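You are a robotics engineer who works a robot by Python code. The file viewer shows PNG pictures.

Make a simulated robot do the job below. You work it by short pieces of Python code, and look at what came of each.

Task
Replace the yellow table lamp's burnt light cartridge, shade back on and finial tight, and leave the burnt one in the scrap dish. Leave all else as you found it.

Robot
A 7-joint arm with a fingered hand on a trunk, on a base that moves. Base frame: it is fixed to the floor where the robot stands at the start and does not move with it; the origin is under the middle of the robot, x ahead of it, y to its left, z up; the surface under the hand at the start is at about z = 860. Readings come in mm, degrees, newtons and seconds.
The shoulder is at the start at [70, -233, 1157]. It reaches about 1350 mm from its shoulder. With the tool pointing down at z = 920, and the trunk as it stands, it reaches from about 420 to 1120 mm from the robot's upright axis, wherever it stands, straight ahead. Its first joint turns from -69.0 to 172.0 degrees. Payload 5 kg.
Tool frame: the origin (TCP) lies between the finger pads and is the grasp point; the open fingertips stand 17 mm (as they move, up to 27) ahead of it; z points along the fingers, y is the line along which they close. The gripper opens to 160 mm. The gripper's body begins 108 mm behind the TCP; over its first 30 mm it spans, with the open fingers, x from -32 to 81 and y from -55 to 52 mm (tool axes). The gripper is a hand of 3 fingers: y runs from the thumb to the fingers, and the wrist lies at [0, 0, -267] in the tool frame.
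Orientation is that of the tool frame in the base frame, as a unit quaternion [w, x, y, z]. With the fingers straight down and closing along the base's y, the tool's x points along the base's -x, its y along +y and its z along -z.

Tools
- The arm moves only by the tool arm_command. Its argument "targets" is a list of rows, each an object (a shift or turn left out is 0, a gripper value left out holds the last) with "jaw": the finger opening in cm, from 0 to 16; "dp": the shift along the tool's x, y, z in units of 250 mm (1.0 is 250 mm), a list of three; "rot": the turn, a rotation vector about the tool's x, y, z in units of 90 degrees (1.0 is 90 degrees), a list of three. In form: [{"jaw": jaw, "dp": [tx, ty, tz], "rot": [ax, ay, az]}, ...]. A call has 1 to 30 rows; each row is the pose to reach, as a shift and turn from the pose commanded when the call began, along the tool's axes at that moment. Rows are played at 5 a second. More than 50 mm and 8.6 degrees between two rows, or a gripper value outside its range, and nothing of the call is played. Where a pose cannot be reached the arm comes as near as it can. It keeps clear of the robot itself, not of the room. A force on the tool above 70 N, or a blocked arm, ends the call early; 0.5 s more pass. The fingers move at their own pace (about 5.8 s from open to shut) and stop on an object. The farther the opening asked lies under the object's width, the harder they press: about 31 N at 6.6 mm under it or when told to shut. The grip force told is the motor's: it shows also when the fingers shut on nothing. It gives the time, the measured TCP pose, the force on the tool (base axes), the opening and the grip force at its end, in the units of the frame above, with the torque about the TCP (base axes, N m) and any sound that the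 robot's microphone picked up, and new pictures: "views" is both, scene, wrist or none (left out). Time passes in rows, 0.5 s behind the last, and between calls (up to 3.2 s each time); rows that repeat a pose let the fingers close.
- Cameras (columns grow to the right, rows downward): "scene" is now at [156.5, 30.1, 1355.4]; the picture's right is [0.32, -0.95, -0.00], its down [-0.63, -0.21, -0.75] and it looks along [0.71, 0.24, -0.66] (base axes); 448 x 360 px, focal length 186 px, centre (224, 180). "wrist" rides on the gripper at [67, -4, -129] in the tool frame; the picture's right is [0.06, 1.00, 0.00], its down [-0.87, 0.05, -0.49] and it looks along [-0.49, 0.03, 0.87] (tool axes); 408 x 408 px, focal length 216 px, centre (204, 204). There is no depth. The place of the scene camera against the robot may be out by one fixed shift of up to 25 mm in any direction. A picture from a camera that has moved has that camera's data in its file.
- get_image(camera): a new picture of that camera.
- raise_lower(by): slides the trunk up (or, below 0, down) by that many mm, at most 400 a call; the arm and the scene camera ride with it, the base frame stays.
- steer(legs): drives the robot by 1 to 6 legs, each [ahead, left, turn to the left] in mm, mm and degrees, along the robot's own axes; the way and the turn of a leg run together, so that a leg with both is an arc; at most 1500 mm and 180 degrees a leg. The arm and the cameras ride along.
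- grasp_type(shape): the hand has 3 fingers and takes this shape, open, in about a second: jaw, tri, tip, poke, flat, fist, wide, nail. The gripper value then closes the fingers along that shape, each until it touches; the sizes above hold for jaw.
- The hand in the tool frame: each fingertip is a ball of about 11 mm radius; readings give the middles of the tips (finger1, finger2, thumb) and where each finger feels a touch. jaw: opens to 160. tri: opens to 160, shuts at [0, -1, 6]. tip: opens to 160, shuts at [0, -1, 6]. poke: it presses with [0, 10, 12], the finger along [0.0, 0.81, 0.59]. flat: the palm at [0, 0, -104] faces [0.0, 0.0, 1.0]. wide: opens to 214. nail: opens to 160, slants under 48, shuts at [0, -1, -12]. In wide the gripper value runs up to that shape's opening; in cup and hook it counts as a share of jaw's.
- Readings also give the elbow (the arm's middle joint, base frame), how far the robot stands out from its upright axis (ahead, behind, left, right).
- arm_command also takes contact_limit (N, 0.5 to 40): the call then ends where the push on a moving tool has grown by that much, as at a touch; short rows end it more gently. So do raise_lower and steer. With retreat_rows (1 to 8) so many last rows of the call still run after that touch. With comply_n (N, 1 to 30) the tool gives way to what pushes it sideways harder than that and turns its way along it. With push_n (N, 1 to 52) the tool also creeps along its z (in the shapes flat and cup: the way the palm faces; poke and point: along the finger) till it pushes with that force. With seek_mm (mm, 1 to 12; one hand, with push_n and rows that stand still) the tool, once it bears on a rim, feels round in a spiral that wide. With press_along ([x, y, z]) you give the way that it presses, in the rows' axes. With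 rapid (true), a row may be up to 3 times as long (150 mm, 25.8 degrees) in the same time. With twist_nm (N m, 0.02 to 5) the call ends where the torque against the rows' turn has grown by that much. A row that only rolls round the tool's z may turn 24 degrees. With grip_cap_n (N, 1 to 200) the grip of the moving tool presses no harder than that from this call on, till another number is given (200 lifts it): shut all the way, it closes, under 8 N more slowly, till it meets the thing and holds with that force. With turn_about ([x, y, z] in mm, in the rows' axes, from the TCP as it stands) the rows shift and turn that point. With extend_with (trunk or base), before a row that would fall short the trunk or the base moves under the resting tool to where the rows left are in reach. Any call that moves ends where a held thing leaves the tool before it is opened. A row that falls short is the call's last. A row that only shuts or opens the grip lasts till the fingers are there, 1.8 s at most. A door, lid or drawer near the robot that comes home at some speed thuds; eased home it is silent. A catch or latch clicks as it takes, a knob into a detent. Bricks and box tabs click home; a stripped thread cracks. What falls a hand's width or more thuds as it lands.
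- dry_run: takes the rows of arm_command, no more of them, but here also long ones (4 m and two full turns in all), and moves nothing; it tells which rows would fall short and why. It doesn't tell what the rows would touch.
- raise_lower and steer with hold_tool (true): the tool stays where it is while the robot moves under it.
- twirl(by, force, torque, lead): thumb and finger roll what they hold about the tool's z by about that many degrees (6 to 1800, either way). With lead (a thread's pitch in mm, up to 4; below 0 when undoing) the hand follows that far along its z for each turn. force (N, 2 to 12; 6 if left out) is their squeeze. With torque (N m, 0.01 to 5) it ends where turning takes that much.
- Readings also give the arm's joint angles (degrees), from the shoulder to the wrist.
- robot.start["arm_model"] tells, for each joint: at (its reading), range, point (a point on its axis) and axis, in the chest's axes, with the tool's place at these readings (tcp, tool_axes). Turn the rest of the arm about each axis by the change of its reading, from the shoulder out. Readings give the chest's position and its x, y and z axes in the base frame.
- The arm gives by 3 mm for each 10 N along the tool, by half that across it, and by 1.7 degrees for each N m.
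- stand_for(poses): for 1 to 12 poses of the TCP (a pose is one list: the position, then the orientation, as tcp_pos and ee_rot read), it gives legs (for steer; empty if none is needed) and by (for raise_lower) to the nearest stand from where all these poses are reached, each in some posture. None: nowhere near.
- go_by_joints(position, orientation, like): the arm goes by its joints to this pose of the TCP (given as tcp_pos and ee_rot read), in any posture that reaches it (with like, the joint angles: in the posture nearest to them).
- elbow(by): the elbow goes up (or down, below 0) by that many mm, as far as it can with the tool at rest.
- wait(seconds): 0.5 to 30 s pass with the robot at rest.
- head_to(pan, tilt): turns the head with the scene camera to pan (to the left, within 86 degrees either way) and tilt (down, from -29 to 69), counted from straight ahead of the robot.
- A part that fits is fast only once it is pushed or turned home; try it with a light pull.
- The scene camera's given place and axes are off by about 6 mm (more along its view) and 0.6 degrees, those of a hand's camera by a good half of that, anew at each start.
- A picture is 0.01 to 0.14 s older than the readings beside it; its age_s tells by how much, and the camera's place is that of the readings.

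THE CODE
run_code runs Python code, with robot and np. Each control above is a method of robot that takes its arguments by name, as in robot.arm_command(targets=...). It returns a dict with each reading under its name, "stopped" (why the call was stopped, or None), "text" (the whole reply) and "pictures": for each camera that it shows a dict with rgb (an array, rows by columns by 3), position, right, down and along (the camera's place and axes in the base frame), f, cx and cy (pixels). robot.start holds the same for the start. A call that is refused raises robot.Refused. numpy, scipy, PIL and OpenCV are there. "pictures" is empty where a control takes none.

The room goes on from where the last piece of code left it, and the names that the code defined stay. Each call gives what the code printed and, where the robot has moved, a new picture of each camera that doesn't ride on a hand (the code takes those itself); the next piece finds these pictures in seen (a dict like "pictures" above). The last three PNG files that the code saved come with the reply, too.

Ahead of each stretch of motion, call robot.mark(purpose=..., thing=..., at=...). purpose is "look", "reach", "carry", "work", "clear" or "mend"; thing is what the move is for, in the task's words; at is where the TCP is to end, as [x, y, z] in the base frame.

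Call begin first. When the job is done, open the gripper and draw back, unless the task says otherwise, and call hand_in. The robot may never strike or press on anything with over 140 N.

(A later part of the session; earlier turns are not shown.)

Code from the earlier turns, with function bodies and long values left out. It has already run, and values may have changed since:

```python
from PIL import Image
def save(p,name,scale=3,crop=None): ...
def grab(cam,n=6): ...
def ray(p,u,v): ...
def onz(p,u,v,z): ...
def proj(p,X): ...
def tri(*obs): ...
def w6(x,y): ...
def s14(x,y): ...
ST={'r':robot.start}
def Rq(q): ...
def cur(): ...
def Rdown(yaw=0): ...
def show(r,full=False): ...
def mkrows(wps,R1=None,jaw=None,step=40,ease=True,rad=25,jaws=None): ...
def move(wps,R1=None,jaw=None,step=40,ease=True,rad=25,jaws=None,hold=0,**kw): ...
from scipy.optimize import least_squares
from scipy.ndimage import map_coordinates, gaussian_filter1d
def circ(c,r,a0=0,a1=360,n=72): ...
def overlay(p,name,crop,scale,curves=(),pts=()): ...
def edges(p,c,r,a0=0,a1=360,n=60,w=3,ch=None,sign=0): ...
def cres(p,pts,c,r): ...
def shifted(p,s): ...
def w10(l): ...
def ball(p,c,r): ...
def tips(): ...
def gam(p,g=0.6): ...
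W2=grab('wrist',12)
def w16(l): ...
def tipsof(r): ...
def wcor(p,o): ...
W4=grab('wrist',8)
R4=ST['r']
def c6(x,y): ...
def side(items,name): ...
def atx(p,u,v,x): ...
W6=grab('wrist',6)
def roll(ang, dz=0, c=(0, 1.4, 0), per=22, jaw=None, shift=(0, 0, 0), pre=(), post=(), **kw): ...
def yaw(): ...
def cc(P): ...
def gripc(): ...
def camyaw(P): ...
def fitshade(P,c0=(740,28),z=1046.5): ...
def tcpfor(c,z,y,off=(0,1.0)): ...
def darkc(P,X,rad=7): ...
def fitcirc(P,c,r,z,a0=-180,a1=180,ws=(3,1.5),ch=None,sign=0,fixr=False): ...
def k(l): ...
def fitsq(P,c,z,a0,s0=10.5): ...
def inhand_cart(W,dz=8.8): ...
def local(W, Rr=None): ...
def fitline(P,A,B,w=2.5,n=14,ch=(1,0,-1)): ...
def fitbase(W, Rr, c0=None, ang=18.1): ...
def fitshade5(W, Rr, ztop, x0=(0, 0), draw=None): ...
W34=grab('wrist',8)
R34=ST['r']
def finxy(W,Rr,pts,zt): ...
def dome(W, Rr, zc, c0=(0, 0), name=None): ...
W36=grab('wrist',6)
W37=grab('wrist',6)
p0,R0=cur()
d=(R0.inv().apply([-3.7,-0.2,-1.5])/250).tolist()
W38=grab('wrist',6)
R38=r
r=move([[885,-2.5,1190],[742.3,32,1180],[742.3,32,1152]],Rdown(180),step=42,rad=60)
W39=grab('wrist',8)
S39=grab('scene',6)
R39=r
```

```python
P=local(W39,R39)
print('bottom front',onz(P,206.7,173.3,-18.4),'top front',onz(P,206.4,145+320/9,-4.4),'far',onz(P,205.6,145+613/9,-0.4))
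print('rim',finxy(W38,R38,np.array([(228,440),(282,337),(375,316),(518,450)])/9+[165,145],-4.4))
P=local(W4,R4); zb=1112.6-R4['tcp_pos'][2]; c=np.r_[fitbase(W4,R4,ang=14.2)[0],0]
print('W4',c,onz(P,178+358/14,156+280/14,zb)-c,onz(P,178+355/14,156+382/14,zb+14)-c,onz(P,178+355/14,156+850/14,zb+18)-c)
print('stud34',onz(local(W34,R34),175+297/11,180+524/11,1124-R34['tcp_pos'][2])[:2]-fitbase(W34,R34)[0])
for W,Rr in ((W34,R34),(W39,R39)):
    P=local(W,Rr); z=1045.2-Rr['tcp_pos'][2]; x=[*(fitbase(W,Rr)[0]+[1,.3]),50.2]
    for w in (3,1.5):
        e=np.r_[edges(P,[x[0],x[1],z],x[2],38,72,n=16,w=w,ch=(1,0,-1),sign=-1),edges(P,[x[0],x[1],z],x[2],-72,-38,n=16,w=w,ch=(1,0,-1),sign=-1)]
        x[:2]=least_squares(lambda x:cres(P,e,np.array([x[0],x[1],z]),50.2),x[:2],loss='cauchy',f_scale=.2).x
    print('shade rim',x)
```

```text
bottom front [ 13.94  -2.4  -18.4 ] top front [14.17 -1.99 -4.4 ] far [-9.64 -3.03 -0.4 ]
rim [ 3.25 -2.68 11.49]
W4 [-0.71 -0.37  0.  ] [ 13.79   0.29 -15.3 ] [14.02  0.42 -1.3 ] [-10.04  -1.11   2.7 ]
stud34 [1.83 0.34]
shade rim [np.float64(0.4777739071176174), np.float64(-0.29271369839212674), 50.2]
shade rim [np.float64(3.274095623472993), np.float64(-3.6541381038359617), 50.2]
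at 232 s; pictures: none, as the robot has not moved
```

```python
p0,R0=cur()
pts=[[1.7,-0.6,-z] for z in (1.5,4,6.5,9,11.5,14,16.5,19)]
r=robot.arm_command(targets=[{'dp':(R0.inv().apply(q)/250).tolist()} for q in pts],contact_limit=2.5); show(r); gripc()
W40=grab('wrist',8);S40=grab('scene',6);R40=r
print(fitbase(W40,R40))
side([(gam(W6,.5),(165,145,245,230),9),(gam(W40,.5),(165,145,245,230),9)],'a.png'); save(gam(S40,.8),'b.png',15,(258,90,320,160))
```

```text
clock: 234.4 | tcp_pos: [743.0, 32.3, 1137.5] | ee_rot: [0.0, 1.0, 0.001, -0.002] | wrist_force: [0.1, 1.7, 0.2] | wrist_torque: [0.0, -0.01, -0.03] | finger_gap: 15.1 | grasp_force: 8.3 | shape: tip | fingertips: [[14.8, 16.7, 6.0], [-14.7, 19.1, 6.3], [-0.2, -19.1, 5.4]] | touch: [[7.5, 12.2, 5.9], [-9.0, 12.2, 5.8], [-1.2, -9.7, 5.9]] | joint angles: [137.1, 11.4, -119.3, 93.3, -69.8, 44.8, -102.3] | joints allow a turn about the tool's z of: [270.0, -90.0] | stopped in row 8: the force on the tool changed by as much as was asked; the commanded pose now lies on the row's line, as far along as the tool got
grip centre tool [-1.21  2.37] R 21.49 base [ 741.77   29.93 1131.5 ] yaw -179.9
(array([-1.  , -2.35]), np.float64(86.05904694858927))
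at 234 s; pictures: scene, a.png, b.png
```

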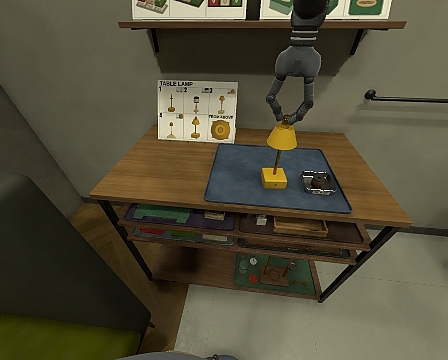

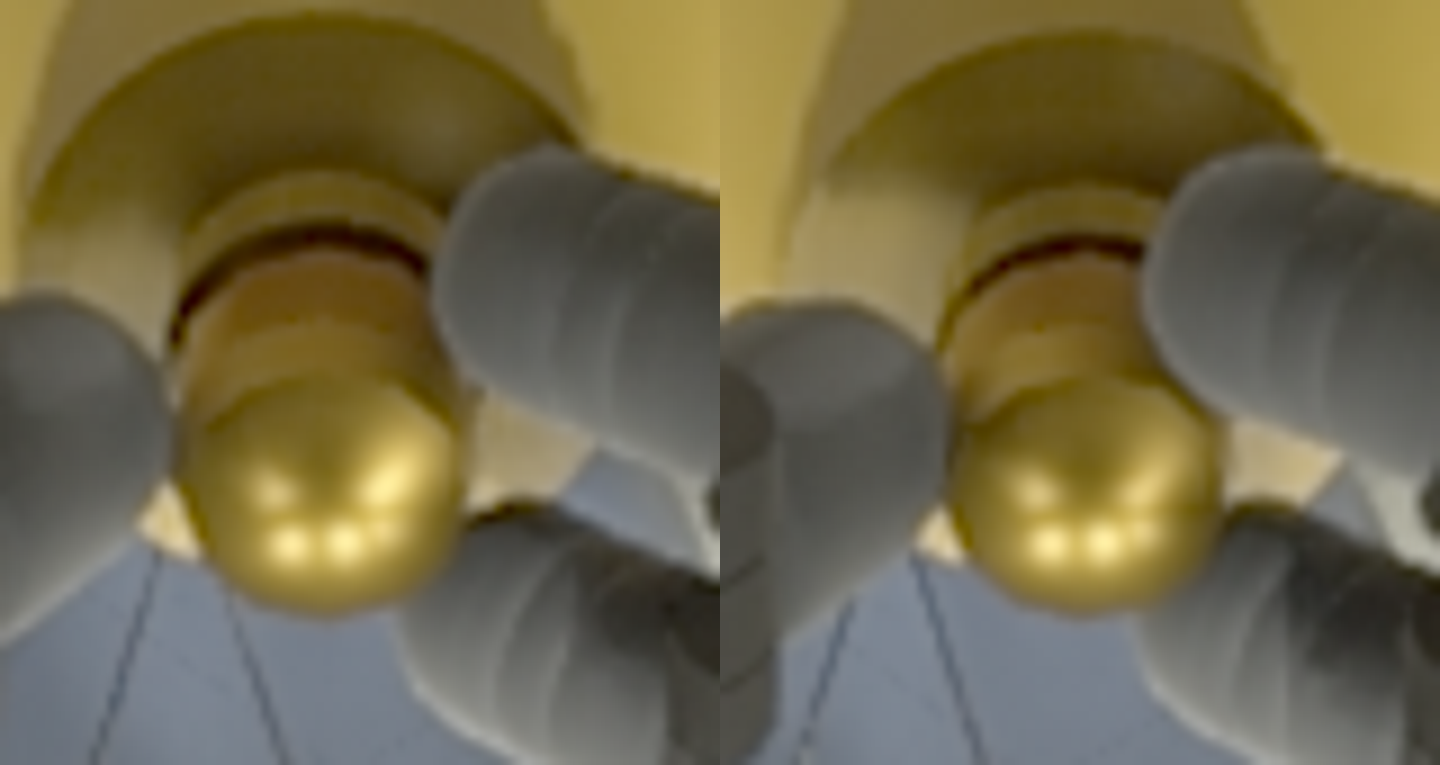

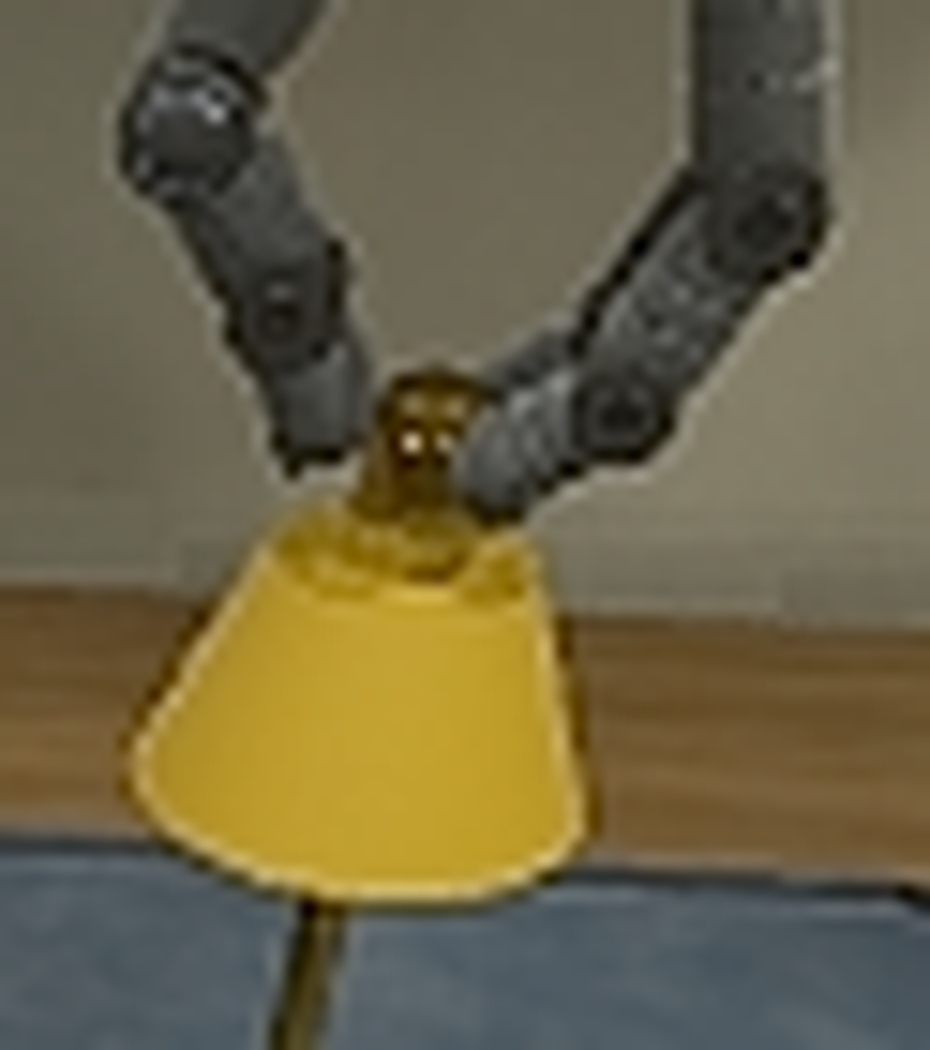

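```python
robot.mark(purpose='work',thing='finial',at=[742.5,30,1128])
r=robot.twirl(by=240,lead=1.5,force=8,torque=0.15); show(r)
W41=grab('wrist',8);S41=grab('scene',6);R41=r; print(yaw(),fitshade(W41,(742,30),1045.2))
save(gam(W41,.6),'a.png',6,(130,80,290,240)); save(gam(S41,.8),'b.png',10,(245,95,325,200))
```

```text
clock: 241.8 | tcp_pos: [739.9, 27.4, 1135.4] | ee_rot: [-0.001, 0.501, 0.865, -0.002] | wrist_force: [-0.5, -0.8, -0.4] | mean force: [0.88, -0.56, 0.43] | wrist_torque: [0.0, -0.02, -0.01] | finger_gap: 22.2 | grasp_force: 0.1 | shape: tip | fingertips: [[15.2, 22.5, 6.3], [-14.8, 22.4, 5.6], [-0.7, -22.8, 6.0]] | joint angles: [129.0, 14.8, -106.5, 92.2, -83.7, 37.1, 134.0] | fingers rolled: 240.0 | strokes: 2
-60.1580166596034 (array([741.12,  28.19,  50.44]), np.float64(0.07506593666715844))
at 242 s; pictures: scene, a.png, b.png
```

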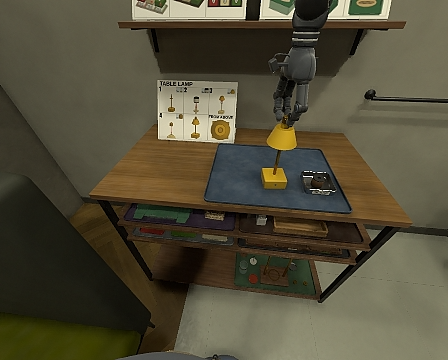

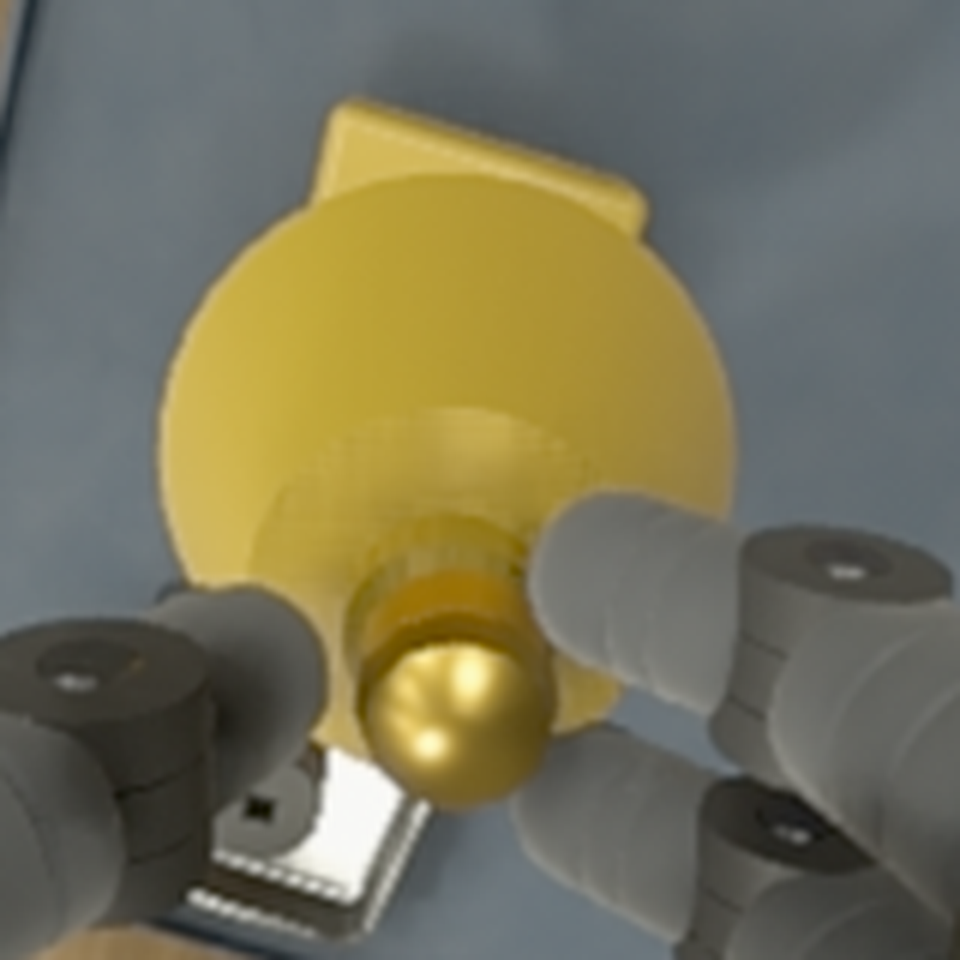

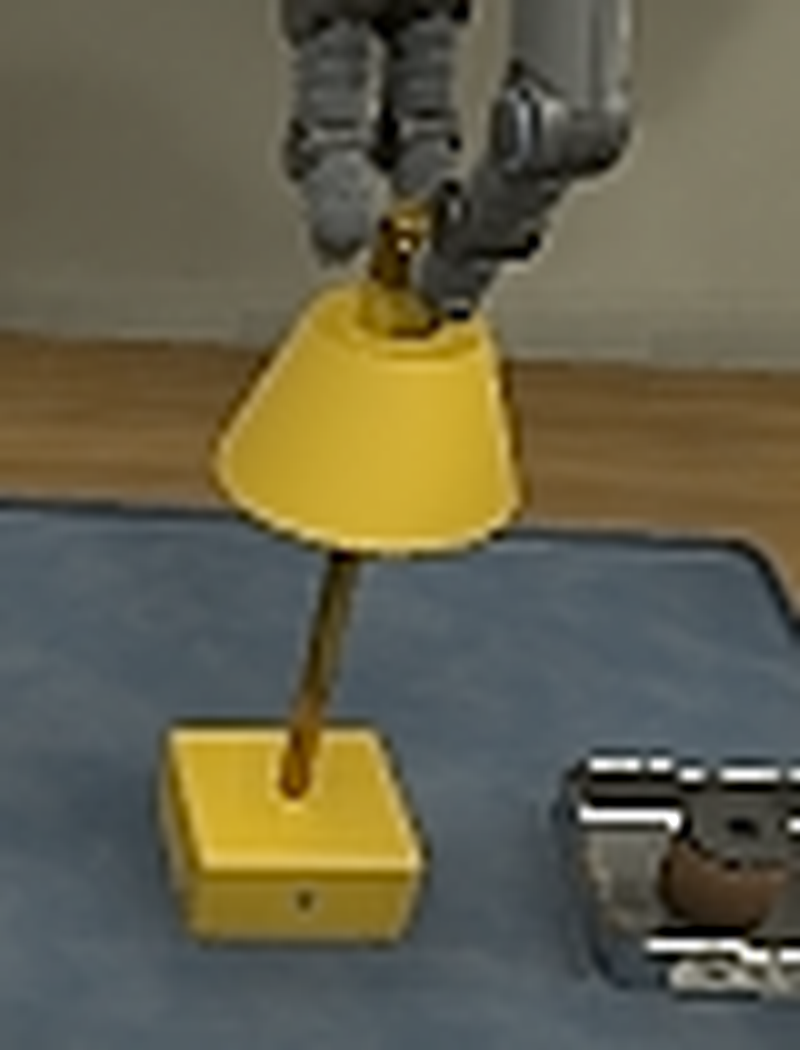

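```python
def windback(z,c=(742.0,29.2),to=255):
    p0,R0=cur(); y=yaw(); 
    if y<-95: y+=360
    tgt=np.array(tcpfor(c,z,to,(0,1.5))); ang=y-to
    return roll(ang,c=(0,0,0),shift=tgt-p0,jaw=28)
for z in (1133,1132):
    windback(z)
    r=robot.twirl(by=320,lead=1.0,force=8,torque=0.15); show(r)
    if r['stopped']: break
W42=grab('wrist',8);S42=grab('scene',6);R42=r; print(yaw(),fitshade(W42,(742,30),1045.2))
side([(gam(W41,.5),(165,145,245,230),9),(gam(W42,.5),(165,145,245,230),9)],'a.png'); save(gam(S42,.8),'b.png',10,(245,95,325,200))
```

```text
clock: 245.3 | tcp_pos: [738.6, 29.7, 1133.9] | ee_rot: [0.002, 0.79, 0.612, -0.001] | wrist_force: [0.6, -0.1, 0.1] | wrist_torque: [0.01, 0.0, -0.01] | finger_gap: 27.2 | grasp_force: 0.1 | shape: tip | fingertips: [[14.7, 24.2, 6.4], [-15.0, 23.7, 7.2], [0.0, -26.0, 5.0]] | joint angles: [153.0, -0.3, -146.8, 98.8, -26.2, 55.1, -157.2] | joints allow a turn about the tool's z of: [350.0, -10.0]
clock: 261.4 | tcp_pos: [740.8, 27.5, 1129.9] | ee_rot: [0.0, 0.843, -0.538, 0.0] | wrist_force: [-0.1, 0.5, 0.3] | mean force: [-0.11, 0.5, -0.45] | wrist_torque: [-0.01, 0.0, -0.03] | finger_gap: 23.7 | grasp_force: 0.0 | shape: tip | fingertips: [[14.3, 21.6, 5.7], [-15.0, 22.9, 6.8], [0.2, -24.7, 4.9]] | joint angles: [135.1, 12.8, -116.5, 93.9, -72.7, 42.4, -37.6] | fingers rolled: 320.0 | strokes: 3
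clock: 263.3 | tcp_pos: [742.6, 31.2, 1132.9] | ee_rot: [0.001, 0.793, 0.61, -0.002] | wrist_force: [0.3, 0.1, 0.4] | wrist_torque: [0.03, 0.06, -0.01] | finger_gap: 26.8 | grasp_force: 0.1 | shape: tip | fingertips: [[15.0, 23.8, 6.2], [-14.8, 24.4, 6.4], [0.0, -26.0, 5.3]] | joint angles: [148.5, 4.1, -138.5, 97.0, -41.5, 53.2, -164.8] | joints allow a turn about the tool's z of: [350.0, -10.0]
clock: 279.0 | tcp_pos: [742.3, 29.2, 1132.4] | ee_rot: [0.001, 0.842, -0.539, 0.003] | wrist_force: [-0.2, 0.0, 0.6] | mean force: [0.02, -0.14, -0.81] | wrist_torque: [0.02, -0.02, -0.03] | finger_gap: 21.2 | grasp_force: 0.1 | shape: tip | fingertips: [[14.7, 20.9, 6.3], [-15.4, 20.3, 5.6], [-0.2, -22.9, 5.6]] | joint angles: [135.5, 12.5, -116.8, 93.8, -72.4, 42.5, -37.5] | fingers rolled: 320.0 | strokes: 3
114.74965633000626 (array([744.92,  28.31,  50.61]), np.float64(0.08507028885184553))
at 279 s; pictures: scene, a.png, b.png
```

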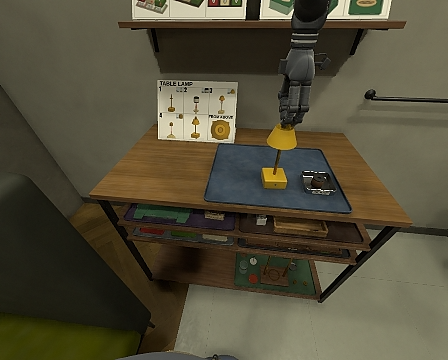

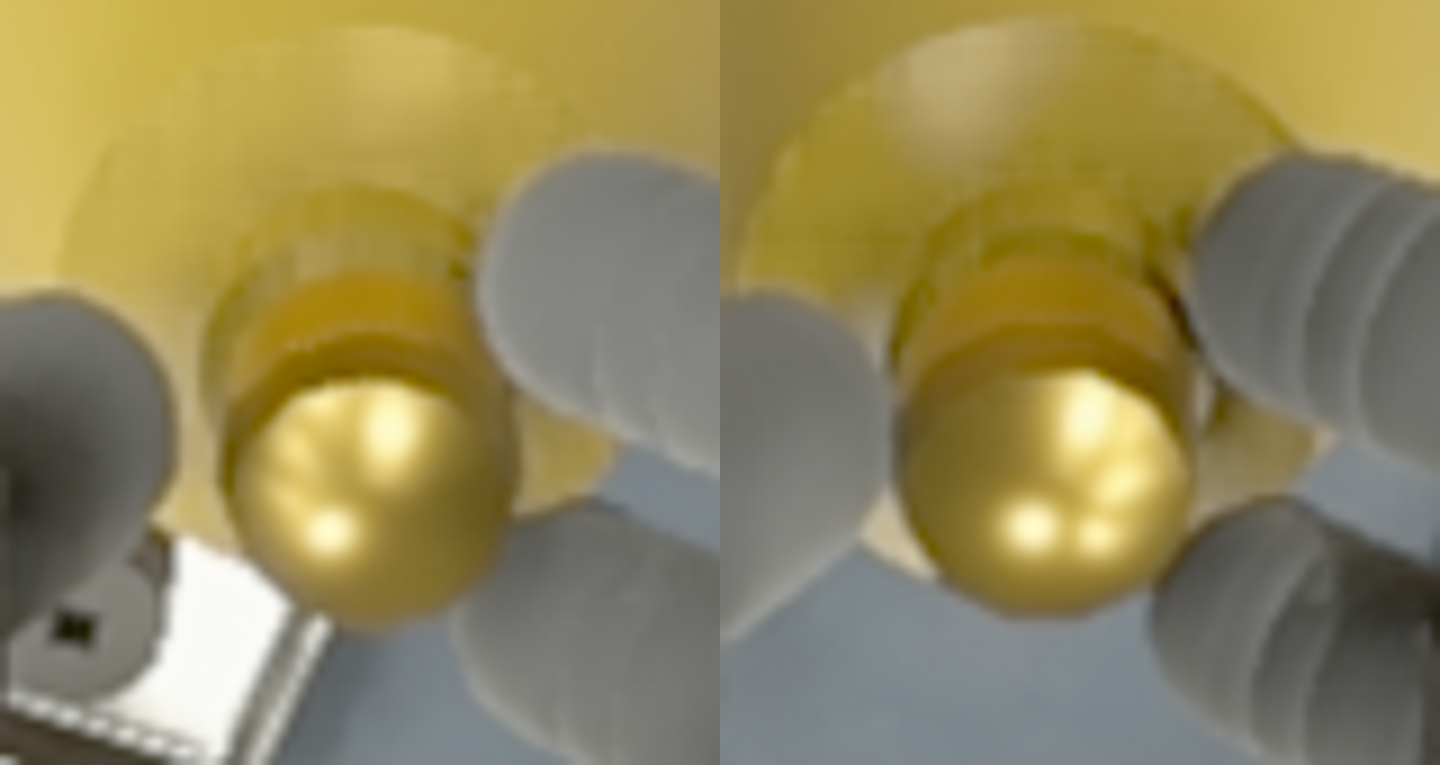

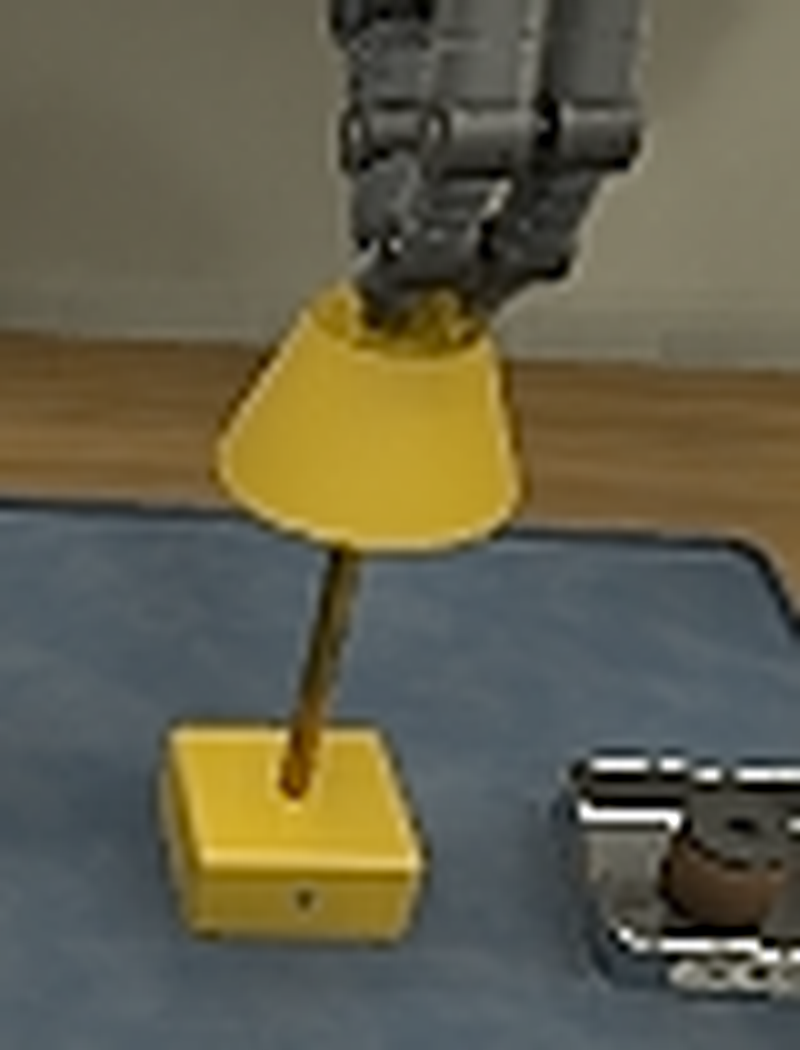

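```python
tot=880
for z in (1131.3,1130.6,1130,1129.3):
    windback(z,c=(742.6,28.8),to=205)
    r=robot.twirl(by=245,lead=1.0,force=8,torque=0.15); show(r); tot+=r['fingers rolled']
    if r['stopped']: break
W43=grab('wrist',8);S43=grab('scene',6);R43=r; print(tot,yaw(),fitshade(W43,(742,30),1045.2))
side([(gam(W41,.5),(165,145,245,230),9),(gam(W43,.5),(165,145,245,230),9)],'a.png'); save(gam(S43,.8),'b.png',10,(245,95,325,200))
```

```text
clock: 280.6 | tcp_pos: [743.3, 28.2, 1129.2] | ee_rot: [0.002, 0.977, 0.215, -0.001] | wrist_force: [-0.7, -0.1, 0.6] | wrist_torque: [0.02, 0.01, 0.05] | finger_gap: 27.6 | grasp_force: 0.1 | shape: tip | fingertips: [[15.5, 24.3, 7.5], [-14.7, 24.2, 6.4], [-0.2, -25.9, 4.9]] | joint angles: [143.9, 7.8, -130.5, 96.1, -54.3, 49.5, -120.3] | joints allow a turn about the tool's z of: [300.0, -60.0]
clock: 289.0 | tcp_pos: [742.2, 27.1, 1129.9] | ee_rot: [0.0, 0.342, 0.94, -0.001] | wrist_force: [-0.7, 0.6, -0.2] | mean force: [0.24, -0.52, 0.07] | wrist_torque: [0.01, 0.01, 0.03] | finger_gap: 21.2 | grasp_force: 0.1 | shape: tip | fingertips: [[14.8, 22.5, 7.1], [-15.3, 20.8, 5.6], [-0.1, -24.0, 4.2]] | joint angles: [128.6, 14.8, -106.5, 92.3, -83.5, 36.5, 114.1] | fingers rolled: 245.0 | strokes: 2
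clock: 292.0 | tcp_pos: [742.6, 29.0, 1129.2] | ee_rot: [0.004, 0.977, 0.214, 0.003] | wrist_force: [-1.7, -0.2, 0.1] | wrist_torque: [0.02, -0.05, 0.0] | finger_gap: 25.6 | grasp_force: 0.0 | shape: tip | fingertips: [[14.6, 24.2, 6.4], [-15.0, 23.8, 6.9], [0.0, -25.8, 5.6]] | joint angles: [149.4, 3.6, -139.8, 98.0, -39.1, 52.6, -112.9] | joints allow a turn about the tool's z of: [300.0, -60.0]
clock: 299.9 | tcp_pos: [741.9, 26.5, 1129.5] | ee_rot: [0.002, 0.344, 0.939, -0.001] | wrist_force: [0.4, -0.2, -0.4] | mean force: [-0.32, -0.33, -0.02] | wrist_torque: [-0.02, 0.04, 0.03] | finger_gap: 20.4 | grasp_force: 0.0 | shape: tip | fingertips: [[14.0, 20.9, 6.4], [-14.8, 20.5, 6.6], [-0.3, -22.8, 4.8]] | joint angles: [128.5, 14.9, -106.5, 92.3, -83.6, 36.2, 114.1] | fingers rolled: 245.0 | strokes: 2
clock: 302.9 | tcp_pos: [742.2, 28.1, 1129.9] | ee_rot: [0.005, 0.975, 0.22, -0.001] | wrist_force: [-0.4, 0.2, -0.5] | wrist_torque: [0.01, -0.02, 0.0] | finger_gap: 28.0 | grasp_force: 0.0 | shape: tip | fingertips: [[14.6, 24.8, 5.7], [-15.2, 24.6, 5.7], [0.8, -26.1, 5.5]] | joint angles: [149.6, 3.1, -140.5, 97.7, -38.3, 53.3, -113.3] | joints allow a turn about the tool's z of: [300.0, -60.0]
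clock: 324.7 | tcp_pos: [741.8, 25.1, 1129.3] | ee_rot: [0.001, -0.461, 0.887, 0.005] | wrist_force: [0.7, -1.1, 0.5] | mean force: [0.38, -1.0, 0.4] | wrist_torque: [-0.01, -0.01, -0.02] | finger_gap: 17.1 | grasp_force: 0.2 | shape: tip | fingertips: [[15.4, 4.1, 3.5], [-14.2, 22.6, 6.9], [-0.8, -21.9, 2.9]] | touch: [-, -, [-2.0, -10.7, 3.6]] | joint angles: [130.3, 15.1, -109.2, 93.2, -80.1, 38.2, 20.0] | fingers rolled: 204.0 | strokes: 4 | stopped: the twist at the wrist rose to the torque asked for
1574.0 54.92299871915225 (array([745.38,  27.55,  50.4 ]), np.float64(0.011164766919968372))
at 325 s; pictures: scene, a.png, b.png
```

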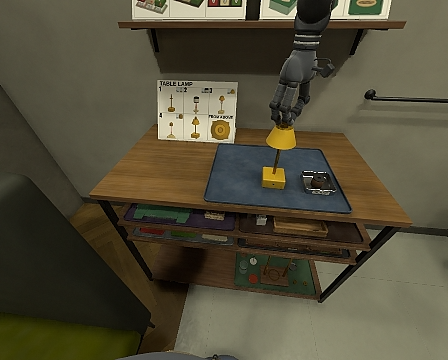

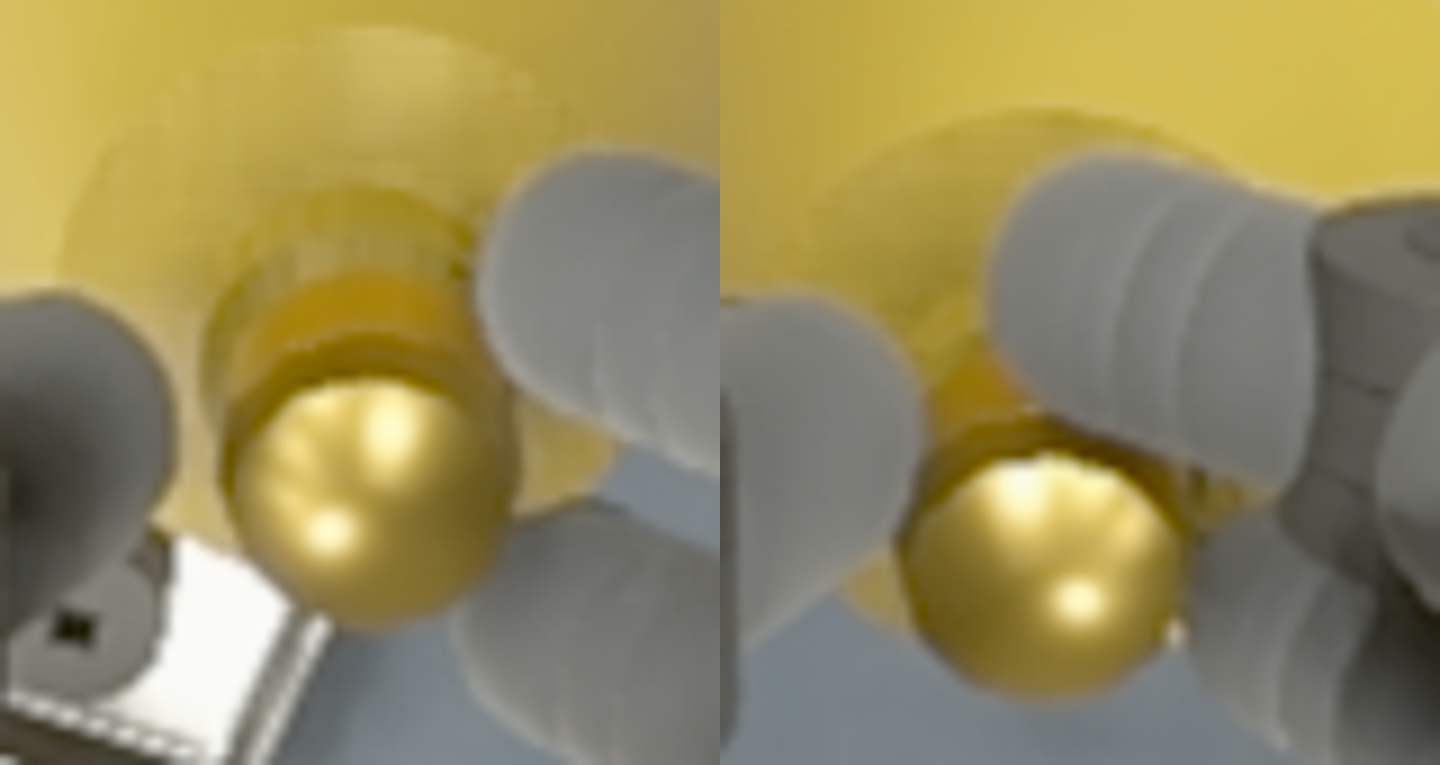

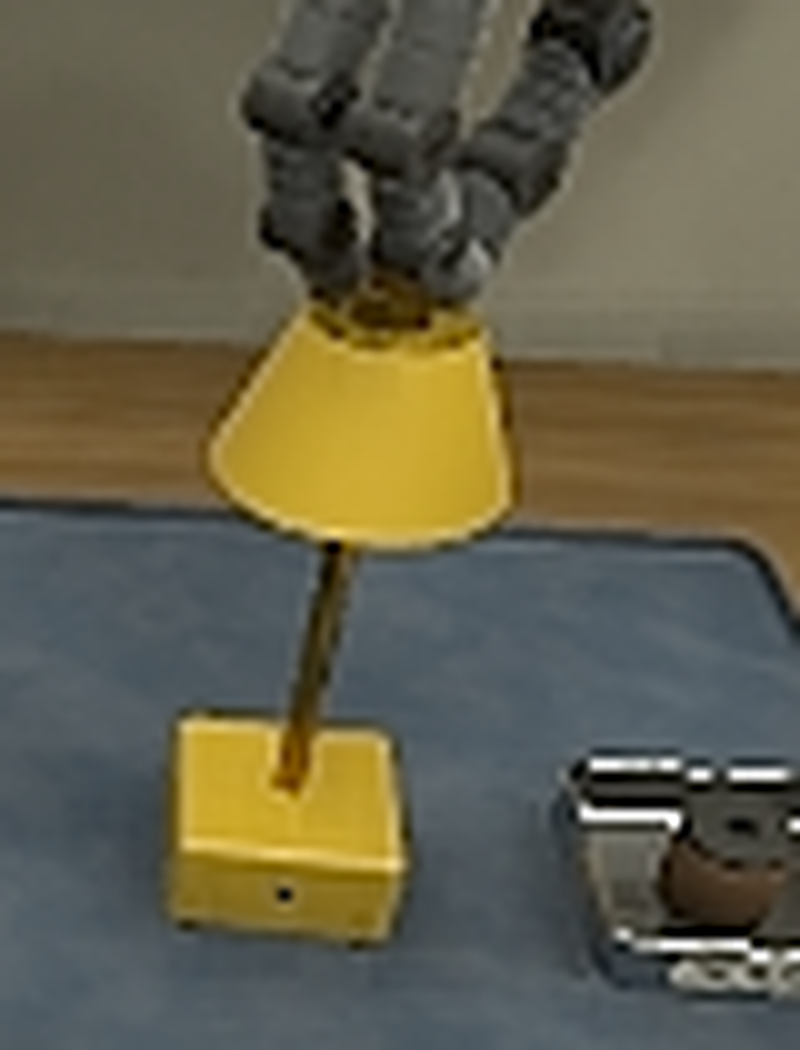

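```python
print(R43['text'])
robot.mark(purpose='clear',thing='finial',at=[742,26,1180])
show(robot.arm_command(targets=[{'jaw':4.5}]))
W44=grab('wrist',12);S44=grab('scene',8);R44=ST['r']; print(yaw(),fitshade(W44,(744,28),1045.2))
side([(gam(W2,.6),(172,155,240,232),10),(gam(W44,.6),(168,155,236,232),10)],'a.png'); save(gam(S44,.8),'b.png',10,(245,95,325,200)); save(gam(W44,.7),'c.png',2.5)
```

```text
clock: 324.7
tcp_pos: [741.8, 25.1, 1129.3]
ee_rot: [0.001, -0.461, 0.887, 0.005]
wrist_force: [0.7, -1.1, 0.5]
mean force: [0.38, -1.0, 0.4]
wrist_torque: [-0.01, -0.01, -0.02]
finger_gap: 17.1
grasp_force: 0.2
shape: tip
fingertips: [[15.4, 4.1, 3.5], [-14.2, 22.6, 6.9], [-0.8, -21.9, 2.9]]
touch: [-, -, [-2.0, -10.7, 3.6]]
joint angles: [130.3, 15.1, -109.2, 93.2, -80.1, 38.2, 20.0]
elbow: [497.6, -345.0, 1502.3]
trunk travel left (down, up): [-546.0, 394.0]
robot x, y, heading: [-0.6, 1.5, -0.0]
stands out: [812.0, 280.0, 280.0, 435.0]
chest position: [4.8, -1.7, 1155.8]
chest axes: [[1.0, 0.0, -0.0046], [0.0, 1.0, 0.0023], [0.0046, -0.0023, 1.0]]
head pan, tilt: [18.8, 41.1]
fingers rolled: 204.0
strokes: 4
stopped: the twist at the wrist rose to the torque asked for
clock: 325.6 | tcp_pos: [741.6, 25.3, 1129.3] | ee_rot: [0.001, -0.461, 0.887, 0.005] | wrist_force: [-0.5, 0.1, -0.2] | mean force: [0.16, -0.09, 0.48] | wrist_torque: [0.0, 0.02, 0.02] | finger_gap: 45.8 | grasp_force: 0.0 | shape: tip | fingertips: [[14.4, 33.3, 6.5], [-15.8, 32.4, 5.6], [0.2, -34.8, 5.3]] | joint angles: [130.3, 15.1, -109.2, 93.2, -80.1, 38.2, 20.1] | joints allow a turn about the tool's z of: [150.0, -210.0]
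54.92299871915225 (array([745.5 ,  27.65,  50.48]), np.float64(0.08055954422523826))
at 326 s; pictures: scene, a.png, b.png, c.png
```

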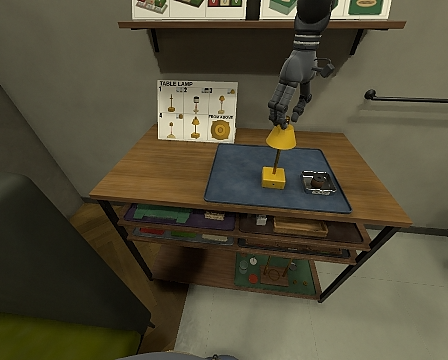

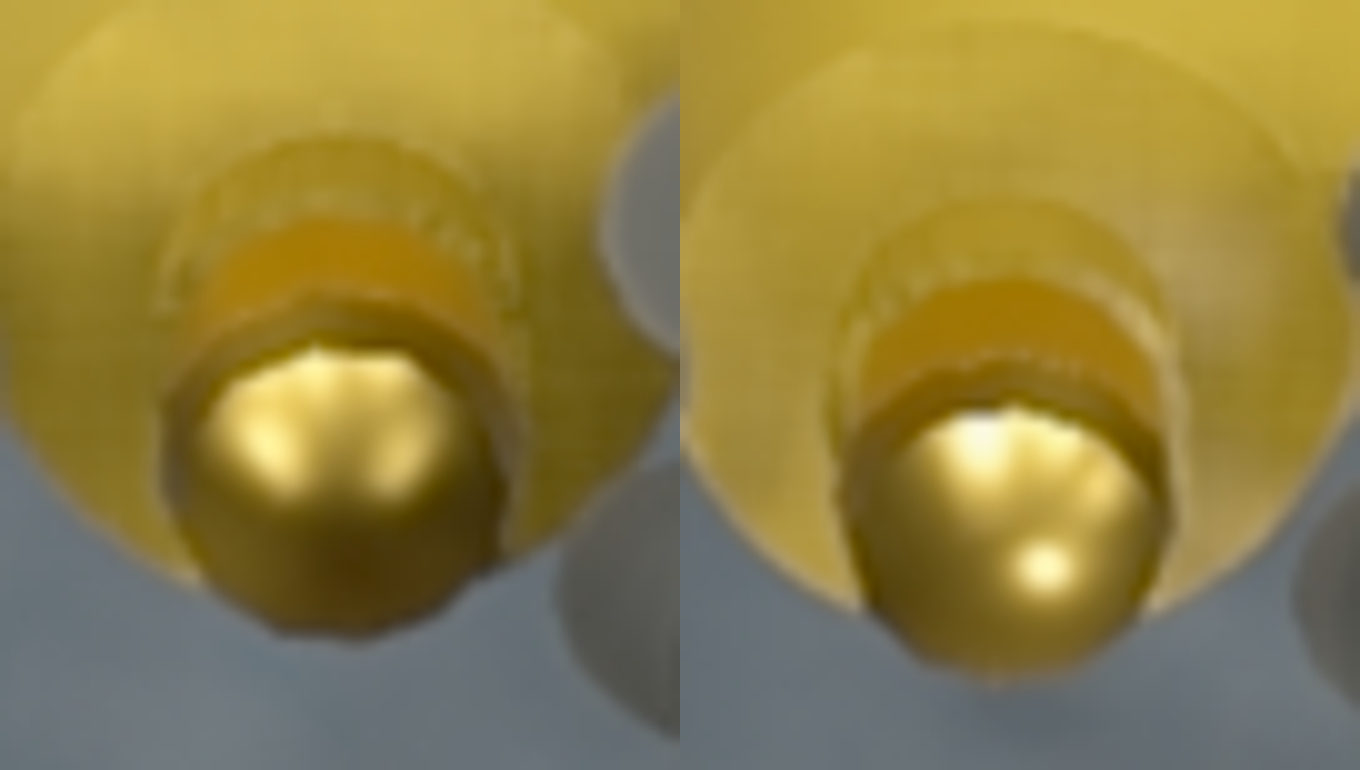

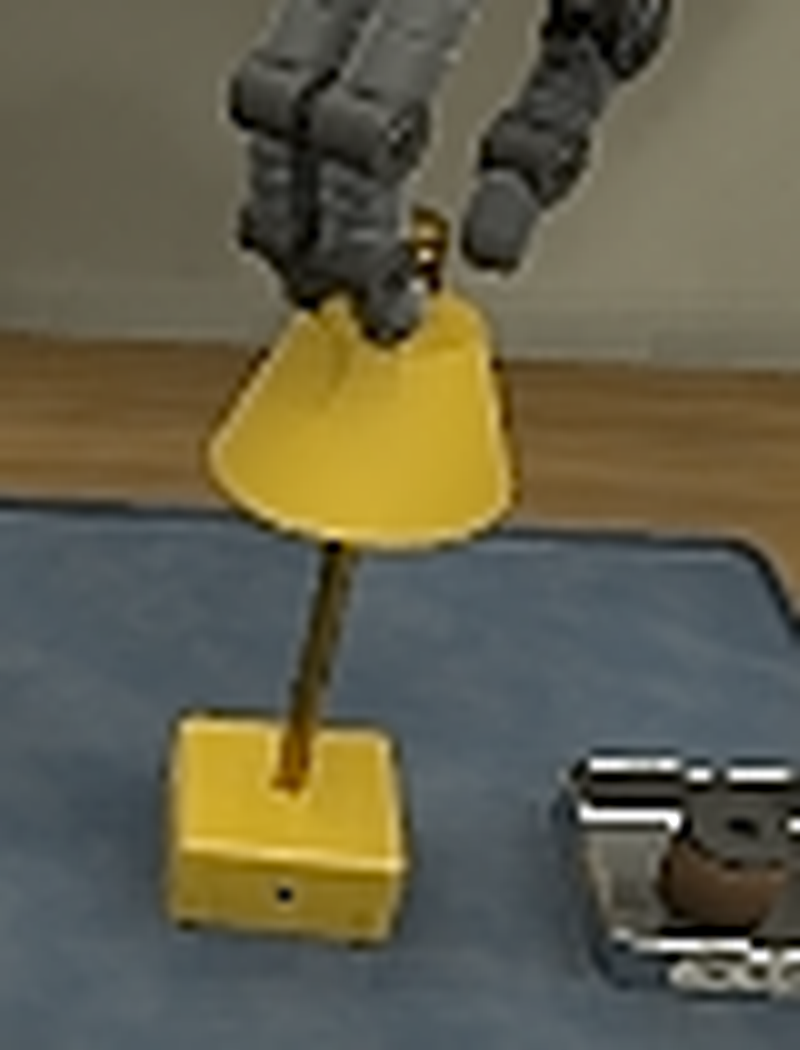

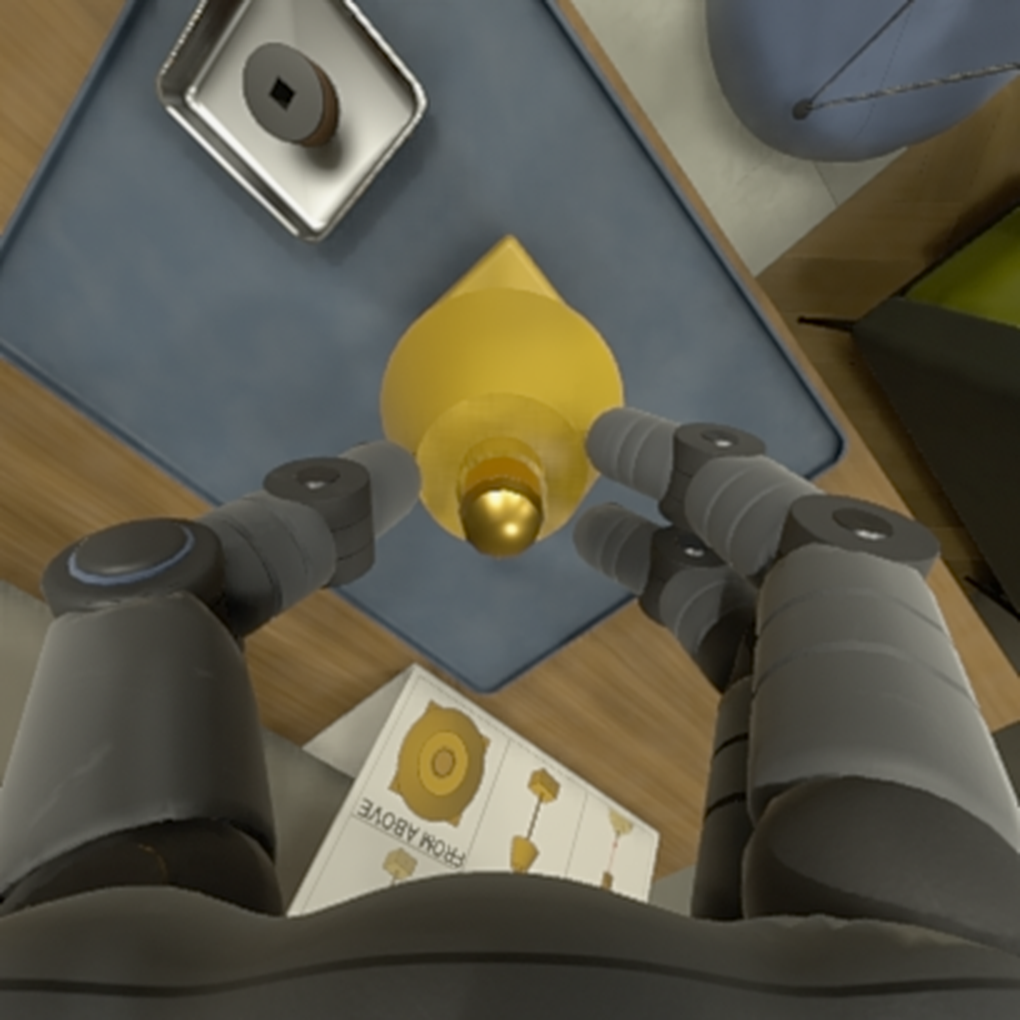

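```python
robot.mark(purpose='work',thing='finial',at=[747,28.6,1127.5])
r=move([[747.0,28.7,1127.5]],Rdown(55),jaw=26,step=5)
r=robot.arm_command(targets=[{'jaw':0}],grip_cap_n=14); show(r); gripc()
c_,R_=cc(r['fingertips'])
if abs(c_[0])<3:
    r=robot.arm_command(targets=[{'rot':[0,0,a/90]} for a in (2,4,6,8,10,12,12,12)],twist_nm=0.2); show(r)
W45=grab('wrist',8);S45=grab('scene',8);R45=ST['r']
side([(gam(W44,.7),(140,85,270,235),5),(gam(W45,.7),(140,85,270,235),5)],'a.png'); save(gam(S45,.8),'b.png',10,(245,95,325,200))
```

```text
clock: 326.6 | tcp_pos: [745.9, 28.1, 1126.6] | ee_rot: [0.0, -0.46, 0.888, 0.001] | wrist_force: [0.6, -0.7, -0.2] | wrist_torque: [-0.01, -0.01, 0.0] | finger_gap: 30.3 | grasp_force: 5.6 | shape: tip | fingertips: [[14.7, 24.6, 6.0], [-14.6, 25.3, 5.9], [-0.1, -24.7, 4.5]] | joint angles: [132.4, 13.6, -113.0, 92.7, -76.7, 40.2, 20.6] | joints allow a turn about the tool's z of: [150.0, -210.0]
clock: 328.1 | tcp_pos: [746.1, 28.2, 1126.5] | ee_rot: [0.0, -0.46, 0.888, 0.003] | wrist_force: [1.7, -0.8, 0.9] | mean force: [0.14, -0.3, 0.15] | wrist_torque: [-0.02, 0.02, -0.04] | finger_gap: 12.0 | grasp_force: 14.3 | shape: tip | fingertips: [[15.0, 16.8, 5.7], [-14.7, 17.0, 6.5], [0.1, -17.3, 5.3]] | touch: [[9.9, 8.9, 5.9], [-8.4, 11.9, 5.4], [-1.1, -9.2, 5.3]] | joint angles: [132.4, 13.6, -113.0, 92.7, -76.7, 40.1, 20.7] | joints allow a turn about the tool's z of: [150.0, -210.0]
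grip centre tool [0.06 3.02] R 20.32 base [ 743.58   29.93 1120.52] yaw 54.8
clock: 330.7 | tcp_pos: [746.8, 26.3, 1125.4] | ee_rot: [0.0, -0.368, 0.93, 0.001] | wrist_force: [-1.2, 1.0, 0.2] | mean force: [-0.46, 0.68, -0.06] | wrist_torque: [0.01, 0.02, 0.13] | finger_gap: 11.9 | grasp_force: 14.0 | shape: tip | fingertips: [[15.9, 15.0, 5.1], [-14.7, 17.0, 6.5], [-0.5, -16.2, 4.5]] | touch: [[8.8, 9.7, 6.5], [-10.5, 10.3, 6.1], [0.3, -8.0, 3.8]] | joint angles: [135.2, 12.6, -117.5, 93.5, -71.7, 42.8, 33.7] | joints allow a turn about the tool's z of: [140.0, -220.0]
at 331 s; pictures: scene, a.png, b.png
```

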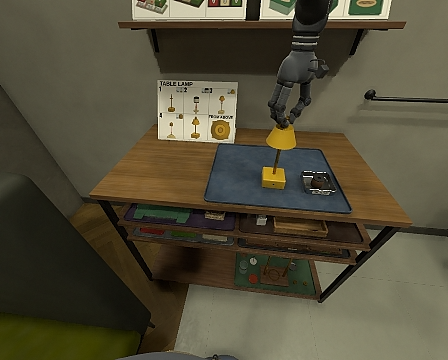

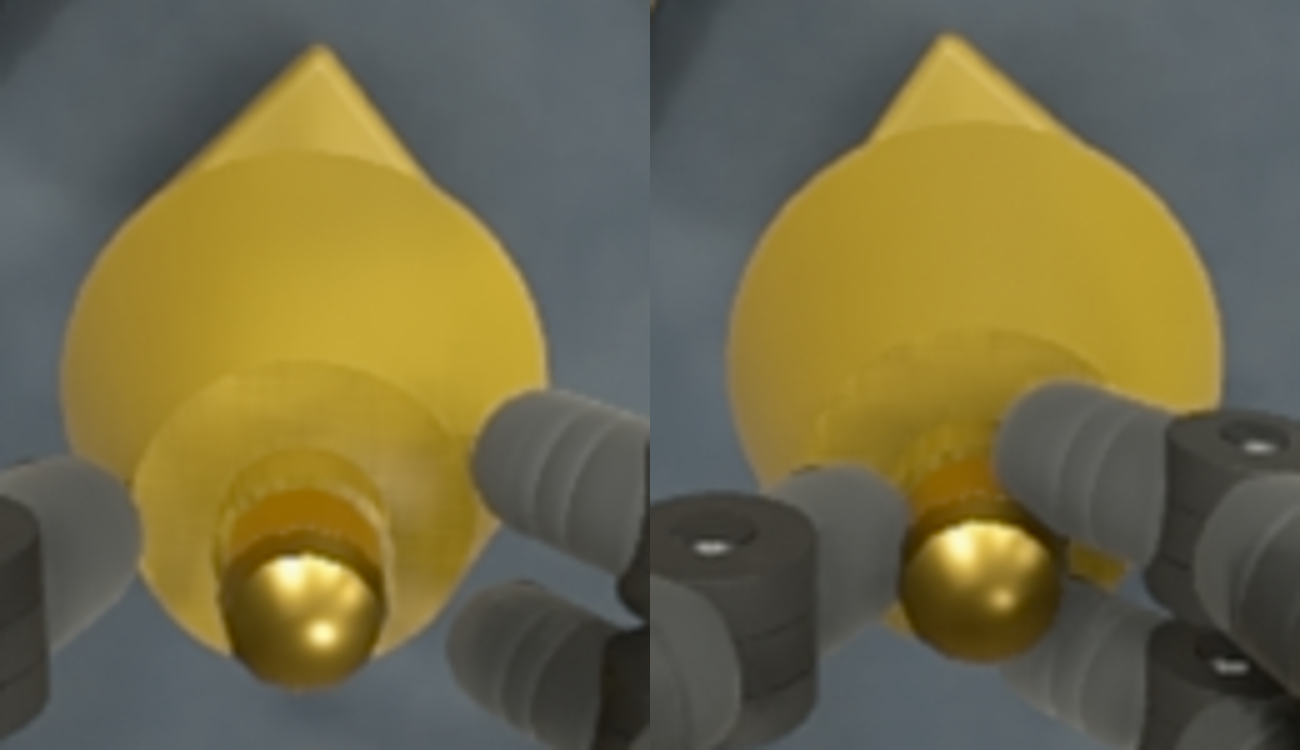

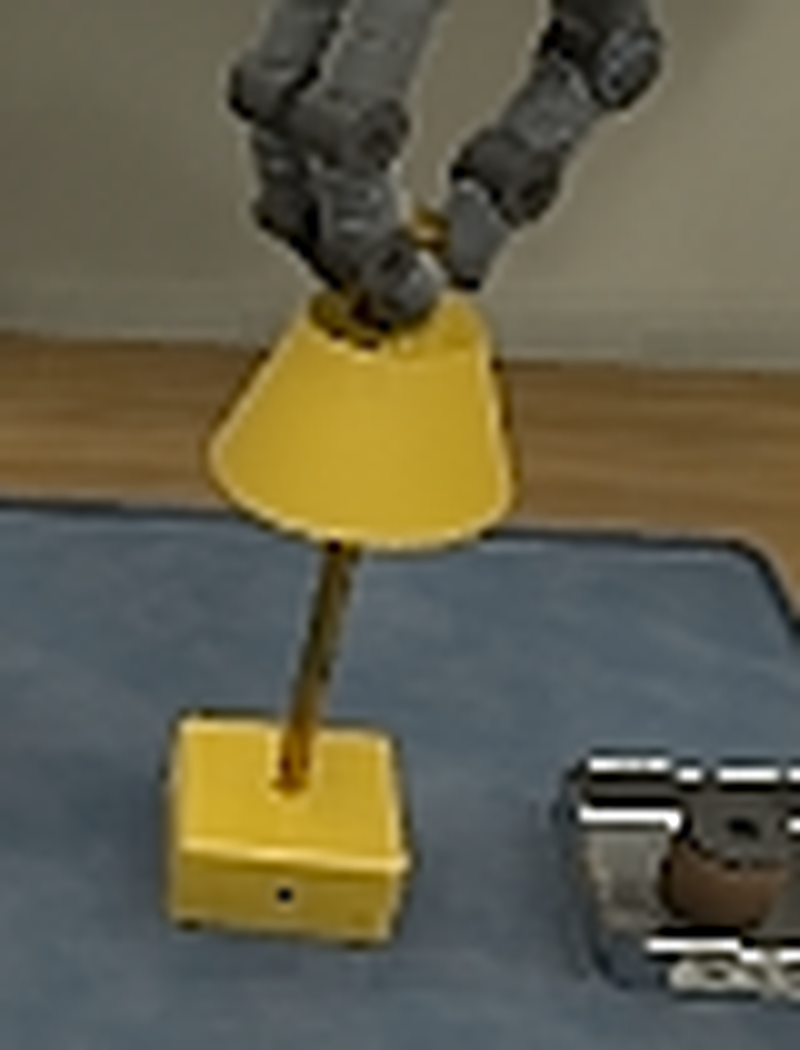

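```python
W45=grab('wrist',16)
def topview(W,Rr,c,z,half=17,s=20):
    P=local(W,Rr); g=np.arange(-half,half,1/s); X,Y=np.meshgrid(g,g); Q=proj(P,np.c_[(c[0]+X).ravel(),(c[1]-Y).ravel(),np.full(X.size,z)])
    return np.stack([map_coordinates(np.asarray(W['rgb'],float)[...,k],[Q[:,1]-.5,Q[:,0]-.5],order=3).reshape(X.shape) for k in range(3)],-1)
ims=[]
for W,Rr,uv in ((W44,R44,(140+303/5,85+603/5)),(W45,R45,(140+332/5,85+572/5))):
    z=1127-Rr['tcp_pos'][2]; c=onz(local(W,Rr),*uv,z); ims.append(topview(W,Rr,c,z))
Image.fromarray((255*(np.clip(np.hstack(ims),0,255)/255)**.8).astype(np.uint8)).save('a.png')
```

```text
at 331 s; pictures: a.png
```

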